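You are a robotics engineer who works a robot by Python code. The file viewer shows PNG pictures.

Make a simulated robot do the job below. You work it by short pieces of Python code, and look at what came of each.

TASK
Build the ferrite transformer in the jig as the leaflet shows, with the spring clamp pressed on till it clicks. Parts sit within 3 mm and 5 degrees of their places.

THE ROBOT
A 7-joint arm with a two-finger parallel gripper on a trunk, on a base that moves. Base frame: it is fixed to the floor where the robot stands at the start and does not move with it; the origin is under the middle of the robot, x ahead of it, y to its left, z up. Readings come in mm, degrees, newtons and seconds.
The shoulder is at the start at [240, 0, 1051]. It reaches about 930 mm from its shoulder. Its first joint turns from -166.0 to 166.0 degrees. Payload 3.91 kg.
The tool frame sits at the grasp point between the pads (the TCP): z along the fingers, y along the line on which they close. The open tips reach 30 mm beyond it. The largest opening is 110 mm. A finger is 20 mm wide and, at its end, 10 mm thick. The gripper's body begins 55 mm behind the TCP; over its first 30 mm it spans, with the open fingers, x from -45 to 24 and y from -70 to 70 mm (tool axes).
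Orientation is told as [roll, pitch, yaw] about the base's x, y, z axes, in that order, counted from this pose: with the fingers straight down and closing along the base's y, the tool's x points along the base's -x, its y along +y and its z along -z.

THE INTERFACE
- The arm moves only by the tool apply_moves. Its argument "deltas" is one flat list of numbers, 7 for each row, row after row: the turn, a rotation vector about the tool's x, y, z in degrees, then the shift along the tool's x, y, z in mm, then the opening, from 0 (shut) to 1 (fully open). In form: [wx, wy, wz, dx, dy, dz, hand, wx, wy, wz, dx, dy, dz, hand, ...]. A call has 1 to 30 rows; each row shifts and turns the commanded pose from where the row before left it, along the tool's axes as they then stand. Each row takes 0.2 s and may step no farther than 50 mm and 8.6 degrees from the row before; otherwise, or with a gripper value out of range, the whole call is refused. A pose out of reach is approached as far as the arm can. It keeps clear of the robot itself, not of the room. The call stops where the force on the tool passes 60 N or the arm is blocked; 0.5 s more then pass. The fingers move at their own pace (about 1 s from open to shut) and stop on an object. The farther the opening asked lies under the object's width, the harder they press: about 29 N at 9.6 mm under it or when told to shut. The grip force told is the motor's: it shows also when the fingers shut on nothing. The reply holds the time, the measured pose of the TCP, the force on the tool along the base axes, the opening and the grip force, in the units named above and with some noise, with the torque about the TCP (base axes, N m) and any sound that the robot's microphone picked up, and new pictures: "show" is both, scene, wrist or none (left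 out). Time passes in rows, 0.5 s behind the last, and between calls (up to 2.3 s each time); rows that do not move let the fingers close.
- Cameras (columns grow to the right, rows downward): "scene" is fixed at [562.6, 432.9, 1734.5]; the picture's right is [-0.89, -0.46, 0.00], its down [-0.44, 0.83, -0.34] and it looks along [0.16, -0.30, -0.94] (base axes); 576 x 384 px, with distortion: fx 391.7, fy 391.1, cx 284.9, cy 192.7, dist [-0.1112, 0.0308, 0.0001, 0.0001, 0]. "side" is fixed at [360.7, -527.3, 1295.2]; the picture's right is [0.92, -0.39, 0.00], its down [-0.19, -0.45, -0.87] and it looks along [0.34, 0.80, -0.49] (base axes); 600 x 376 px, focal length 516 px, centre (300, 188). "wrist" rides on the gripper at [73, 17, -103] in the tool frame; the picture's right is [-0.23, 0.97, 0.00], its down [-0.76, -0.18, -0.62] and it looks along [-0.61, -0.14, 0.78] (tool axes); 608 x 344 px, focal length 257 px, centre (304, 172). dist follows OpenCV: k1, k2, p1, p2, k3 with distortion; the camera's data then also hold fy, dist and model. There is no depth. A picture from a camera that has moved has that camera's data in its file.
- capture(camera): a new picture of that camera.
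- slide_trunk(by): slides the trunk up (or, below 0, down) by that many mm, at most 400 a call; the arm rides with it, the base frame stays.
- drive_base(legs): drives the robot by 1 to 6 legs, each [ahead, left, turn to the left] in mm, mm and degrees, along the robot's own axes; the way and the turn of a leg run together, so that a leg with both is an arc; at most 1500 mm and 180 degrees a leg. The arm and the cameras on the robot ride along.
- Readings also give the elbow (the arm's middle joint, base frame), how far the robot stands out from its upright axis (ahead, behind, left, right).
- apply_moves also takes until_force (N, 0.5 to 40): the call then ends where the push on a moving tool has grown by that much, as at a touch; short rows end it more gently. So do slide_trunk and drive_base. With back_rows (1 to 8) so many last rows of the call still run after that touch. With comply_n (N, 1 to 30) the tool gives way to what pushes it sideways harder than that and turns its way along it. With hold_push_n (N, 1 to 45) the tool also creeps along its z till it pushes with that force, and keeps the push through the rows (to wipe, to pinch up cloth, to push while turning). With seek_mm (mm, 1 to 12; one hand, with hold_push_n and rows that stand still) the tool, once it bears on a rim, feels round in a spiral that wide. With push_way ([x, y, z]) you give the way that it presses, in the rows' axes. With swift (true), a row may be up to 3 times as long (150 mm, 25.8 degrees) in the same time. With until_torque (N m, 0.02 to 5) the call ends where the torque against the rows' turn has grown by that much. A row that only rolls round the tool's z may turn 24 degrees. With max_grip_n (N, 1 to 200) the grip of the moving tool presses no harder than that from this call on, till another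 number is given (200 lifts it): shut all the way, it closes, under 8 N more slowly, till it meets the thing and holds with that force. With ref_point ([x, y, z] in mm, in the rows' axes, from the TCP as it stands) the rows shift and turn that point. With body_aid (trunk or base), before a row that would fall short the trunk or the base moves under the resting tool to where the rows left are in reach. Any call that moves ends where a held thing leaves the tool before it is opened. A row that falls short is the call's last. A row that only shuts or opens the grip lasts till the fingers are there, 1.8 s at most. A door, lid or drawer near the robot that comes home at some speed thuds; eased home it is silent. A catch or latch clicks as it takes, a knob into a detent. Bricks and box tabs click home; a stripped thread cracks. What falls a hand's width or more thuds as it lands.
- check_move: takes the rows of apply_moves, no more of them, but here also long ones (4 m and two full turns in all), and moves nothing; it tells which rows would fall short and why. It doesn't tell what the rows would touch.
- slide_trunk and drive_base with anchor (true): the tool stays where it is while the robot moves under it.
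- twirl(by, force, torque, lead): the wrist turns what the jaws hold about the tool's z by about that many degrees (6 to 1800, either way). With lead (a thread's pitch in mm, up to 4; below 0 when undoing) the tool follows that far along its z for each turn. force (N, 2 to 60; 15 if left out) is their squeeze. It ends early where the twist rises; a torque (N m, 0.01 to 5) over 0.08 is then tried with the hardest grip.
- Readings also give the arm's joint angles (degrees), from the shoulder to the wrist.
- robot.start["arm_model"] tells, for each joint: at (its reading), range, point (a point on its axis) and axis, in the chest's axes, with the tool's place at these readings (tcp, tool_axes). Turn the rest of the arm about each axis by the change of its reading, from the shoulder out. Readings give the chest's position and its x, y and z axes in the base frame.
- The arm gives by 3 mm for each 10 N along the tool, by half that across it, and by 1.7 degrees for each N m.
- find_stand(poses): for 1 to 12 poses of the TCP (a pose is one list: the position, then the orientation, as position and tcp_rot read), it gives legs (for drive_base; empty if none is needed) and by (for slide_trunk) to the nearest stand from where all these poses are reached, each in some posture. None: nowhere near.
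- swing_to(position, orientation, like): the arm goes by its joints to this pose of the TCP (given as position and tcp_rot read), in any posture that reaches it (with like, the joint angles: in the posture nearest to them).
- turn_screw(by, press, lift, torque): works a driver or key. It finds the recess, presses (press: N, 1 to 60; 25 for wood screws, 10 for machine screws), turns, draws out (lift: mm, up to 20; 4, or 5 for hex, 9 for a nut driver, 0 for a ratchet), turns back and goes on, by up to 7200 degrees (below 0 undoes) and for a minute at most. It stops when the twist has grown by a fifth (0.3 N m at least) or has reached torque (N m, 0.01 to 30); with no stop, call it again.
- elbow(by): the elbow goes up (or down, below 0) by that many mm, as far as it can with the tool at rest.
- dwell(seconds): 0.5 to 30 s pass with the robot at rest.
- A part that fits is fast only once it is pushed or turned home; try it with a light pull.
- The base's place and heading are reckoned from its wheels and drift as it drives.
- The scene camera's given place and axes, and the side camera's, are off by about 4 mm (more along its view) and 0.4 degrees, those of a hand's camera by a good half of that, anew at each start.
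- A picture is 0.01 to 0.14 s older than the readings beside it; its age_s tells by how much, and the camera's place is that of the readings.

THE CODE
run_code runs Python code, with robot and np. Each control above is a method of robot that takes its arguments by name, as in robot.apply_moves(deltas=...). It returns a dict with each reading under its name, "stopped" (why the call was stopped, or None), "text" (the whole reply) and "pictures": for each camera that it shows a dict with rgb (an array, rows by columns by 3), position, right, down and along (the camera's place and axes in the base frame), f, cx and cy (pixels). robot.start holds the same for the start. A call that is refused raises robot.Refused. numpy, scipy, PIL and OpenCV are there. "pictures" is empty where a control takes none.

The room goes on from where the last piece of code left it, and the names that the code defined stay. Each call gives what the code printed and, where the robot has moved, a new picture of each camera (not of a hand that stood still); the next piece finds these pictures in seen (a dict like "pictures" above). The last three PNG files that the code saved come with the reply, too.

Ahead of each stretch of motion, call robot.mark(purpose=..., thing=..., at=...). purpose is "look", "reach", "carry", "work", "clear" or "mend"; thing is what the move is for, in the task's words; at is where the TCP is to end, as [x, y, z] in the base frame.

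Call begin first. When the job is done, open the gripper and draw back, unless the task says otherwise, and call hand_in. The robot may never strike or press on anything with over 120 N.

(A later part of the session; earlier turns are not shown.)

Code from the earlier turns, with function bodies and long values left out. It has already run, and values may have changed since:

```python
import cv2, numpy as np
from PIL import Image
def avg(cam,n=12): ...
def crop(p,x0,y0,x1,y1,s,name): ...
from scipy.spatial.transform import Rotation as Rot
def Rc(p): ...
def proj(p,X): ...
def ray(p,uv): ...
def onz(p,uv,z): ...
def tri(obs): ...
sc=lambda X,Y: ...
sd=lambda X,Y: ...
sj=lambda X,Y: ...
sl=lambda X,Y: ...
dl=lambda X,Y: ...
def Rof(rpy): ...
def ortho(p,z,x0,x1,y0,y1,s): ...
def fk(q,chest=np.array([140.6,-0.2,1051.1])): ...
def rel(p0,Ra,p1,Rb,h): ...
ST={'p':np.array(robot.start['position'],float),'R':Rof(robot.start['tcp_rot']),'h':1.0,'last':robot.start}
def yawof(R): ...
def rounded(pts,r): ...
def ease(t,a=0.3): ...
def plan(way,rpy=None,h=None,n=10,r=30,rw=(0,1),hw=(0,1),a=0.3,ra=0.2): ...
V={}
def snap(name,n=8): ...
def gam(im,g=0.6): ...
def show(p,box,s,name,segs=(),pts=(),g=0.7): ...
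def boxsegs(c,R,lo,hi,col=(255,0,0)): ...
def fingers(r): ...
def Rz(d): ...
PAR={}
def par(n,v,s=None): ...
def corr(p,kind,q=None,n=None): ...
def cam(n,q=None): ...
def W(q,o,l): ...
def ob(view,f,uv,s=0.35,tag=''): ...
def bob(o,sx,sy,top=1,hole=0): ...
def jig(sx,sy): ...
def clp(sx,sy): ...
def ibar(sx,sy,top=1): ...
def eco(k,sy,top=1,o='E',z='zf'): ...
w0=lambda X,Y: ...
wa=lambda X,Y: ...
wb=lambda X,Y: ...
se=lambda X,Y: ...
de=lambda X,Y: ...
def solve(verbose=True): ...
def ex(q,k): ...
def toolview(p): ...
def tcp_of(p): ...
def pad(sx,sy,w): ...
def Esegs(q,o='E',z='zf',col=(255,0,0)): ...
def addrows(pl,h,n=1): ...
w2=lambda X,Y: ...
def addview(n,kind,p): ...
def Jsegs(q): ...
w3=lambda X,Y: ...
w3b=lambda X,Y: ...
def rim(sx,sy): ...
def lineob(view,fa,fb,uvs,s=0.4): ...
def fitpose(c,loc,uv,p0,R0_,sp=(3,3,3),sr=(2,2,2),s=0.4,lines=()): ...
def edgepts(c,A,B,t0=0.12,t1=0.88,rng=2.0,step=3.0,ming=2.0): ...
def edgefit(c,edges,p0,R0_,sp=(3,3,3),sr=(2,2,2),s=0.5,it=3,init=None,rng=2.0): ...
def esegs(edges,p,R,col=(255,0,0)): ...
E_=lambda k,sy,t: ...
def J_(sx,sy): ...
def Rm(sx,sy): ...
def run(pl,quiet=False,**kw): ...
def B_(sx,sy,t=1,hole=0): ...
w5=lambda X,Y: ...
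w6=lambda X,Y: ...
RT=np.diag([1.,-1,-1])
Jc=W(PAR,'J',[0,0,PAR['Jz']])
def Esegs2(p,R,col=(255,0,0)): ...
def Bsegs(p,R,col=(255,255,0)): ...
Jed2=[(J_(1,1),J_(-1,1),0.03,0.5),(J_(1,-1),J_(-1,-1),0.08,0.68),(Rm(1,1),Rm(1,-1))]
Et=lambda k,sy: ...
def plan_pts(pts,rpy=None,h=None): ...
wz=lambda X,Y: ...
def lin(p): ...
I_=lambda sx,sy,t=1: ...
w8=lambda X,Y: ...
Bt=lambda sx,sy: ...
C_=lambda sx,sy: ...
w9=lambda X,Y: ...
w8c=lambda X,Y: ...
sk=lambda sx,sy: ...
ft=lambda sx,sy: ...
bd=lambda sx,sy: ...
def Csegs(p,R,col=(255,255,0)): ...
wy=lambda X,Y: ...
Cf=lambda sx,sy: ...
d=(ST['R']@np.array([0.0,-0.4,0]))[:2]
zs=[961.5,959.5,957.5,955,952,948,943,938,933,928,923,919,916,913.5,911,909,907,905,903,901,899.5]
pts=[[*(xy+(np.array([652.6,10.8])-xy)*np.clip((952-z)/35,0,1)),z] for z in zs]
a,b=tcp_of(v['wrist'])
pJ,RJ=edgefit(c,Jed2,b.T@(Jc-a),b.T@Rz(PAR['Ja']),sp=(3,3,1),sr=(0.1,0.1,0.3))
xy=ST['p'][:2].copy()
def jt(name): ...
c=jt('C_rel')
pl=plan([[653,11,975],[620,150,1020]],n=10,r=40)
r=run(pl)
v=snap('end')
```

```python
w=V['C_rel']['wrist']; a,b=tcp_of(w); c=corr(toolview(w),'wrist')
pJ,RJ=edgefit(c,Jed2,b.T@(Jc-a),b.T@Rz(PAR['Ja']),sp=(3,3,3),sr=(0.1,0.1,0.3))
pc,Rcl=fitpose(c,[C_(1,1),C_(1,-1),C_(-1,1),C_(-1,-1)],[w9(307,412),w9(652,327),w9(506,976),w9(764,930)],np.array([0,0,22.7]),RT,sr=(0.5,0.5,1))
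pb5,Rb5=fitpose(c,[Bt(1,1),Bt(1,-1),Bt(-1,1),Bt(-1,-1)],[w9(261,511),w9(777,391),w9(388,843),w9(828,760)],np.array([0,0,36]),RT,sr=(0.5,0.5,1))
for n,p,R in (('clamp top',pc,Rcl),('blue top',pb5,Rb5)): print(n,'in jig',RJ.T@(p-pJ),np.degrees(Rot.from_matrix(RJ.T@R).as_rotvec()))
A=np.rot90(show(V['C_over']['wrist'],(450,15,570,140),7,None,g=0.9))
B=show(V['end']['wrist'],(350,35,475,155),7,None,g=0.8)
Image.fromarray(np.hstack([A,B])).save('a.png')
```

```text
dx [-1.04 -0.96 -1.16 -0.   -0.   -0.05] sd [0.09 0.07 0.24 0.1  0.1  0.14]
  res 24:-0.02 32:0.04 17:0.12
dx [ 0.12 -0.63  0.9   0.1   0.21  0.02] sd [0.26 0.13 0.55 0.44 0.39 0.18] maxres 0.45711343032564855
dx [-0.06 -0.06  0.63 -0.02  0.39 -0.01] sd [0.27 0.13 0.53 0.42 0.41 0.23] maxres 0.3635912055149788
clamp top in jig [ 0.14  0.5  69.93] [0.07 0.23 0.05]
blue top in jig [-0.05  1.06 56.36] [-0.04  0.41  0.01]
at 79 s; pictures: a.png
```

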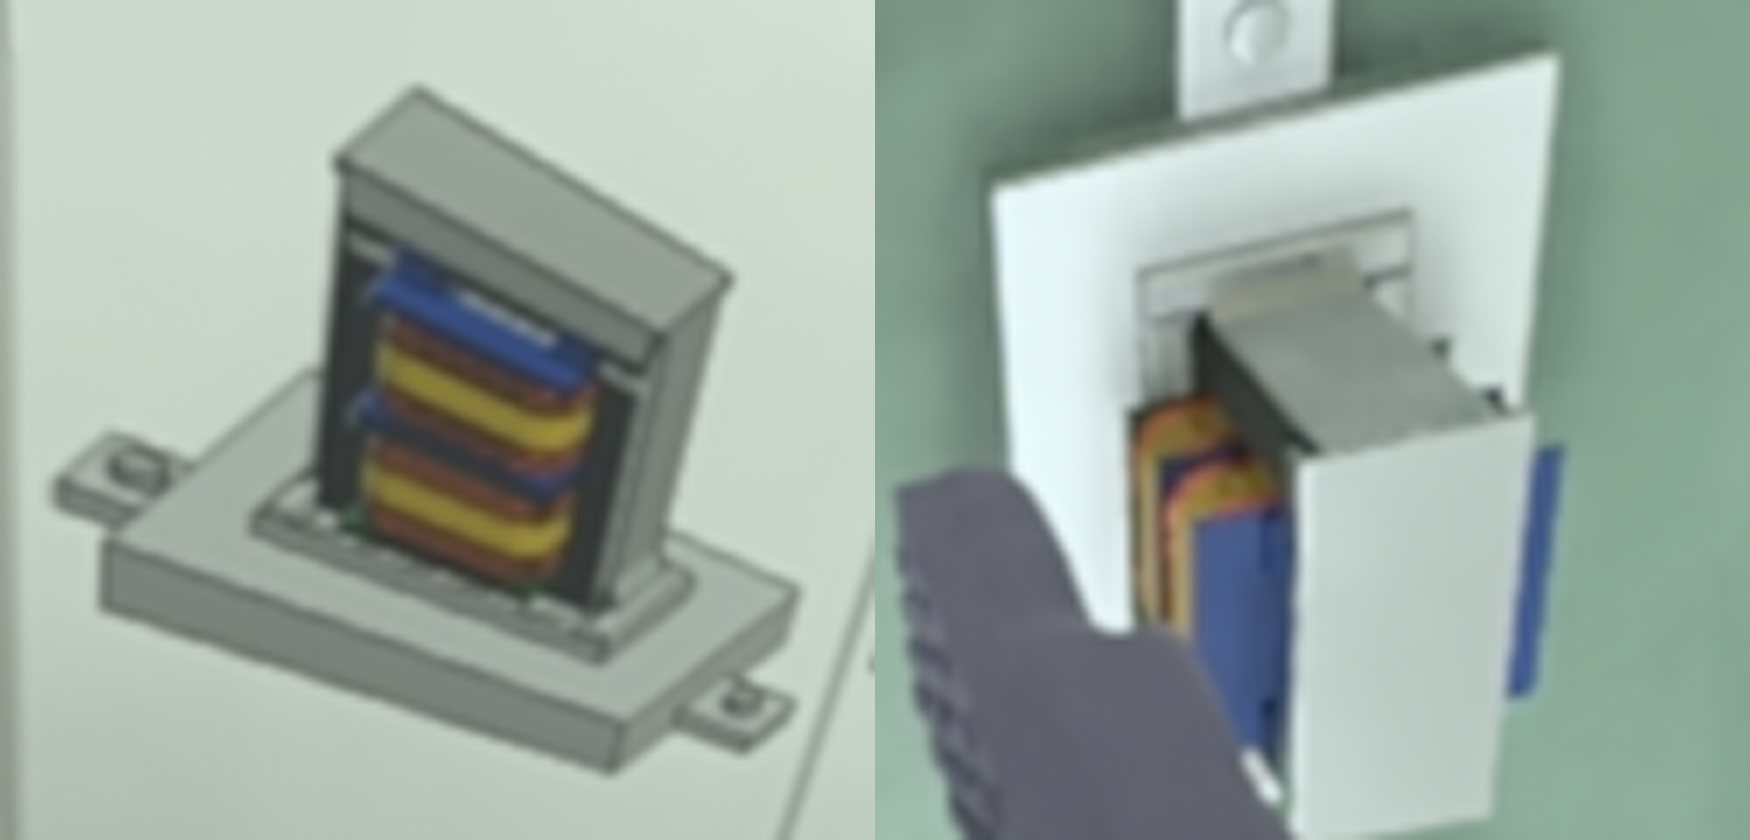

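Request:
hand_in()

```text
Handed in.
```

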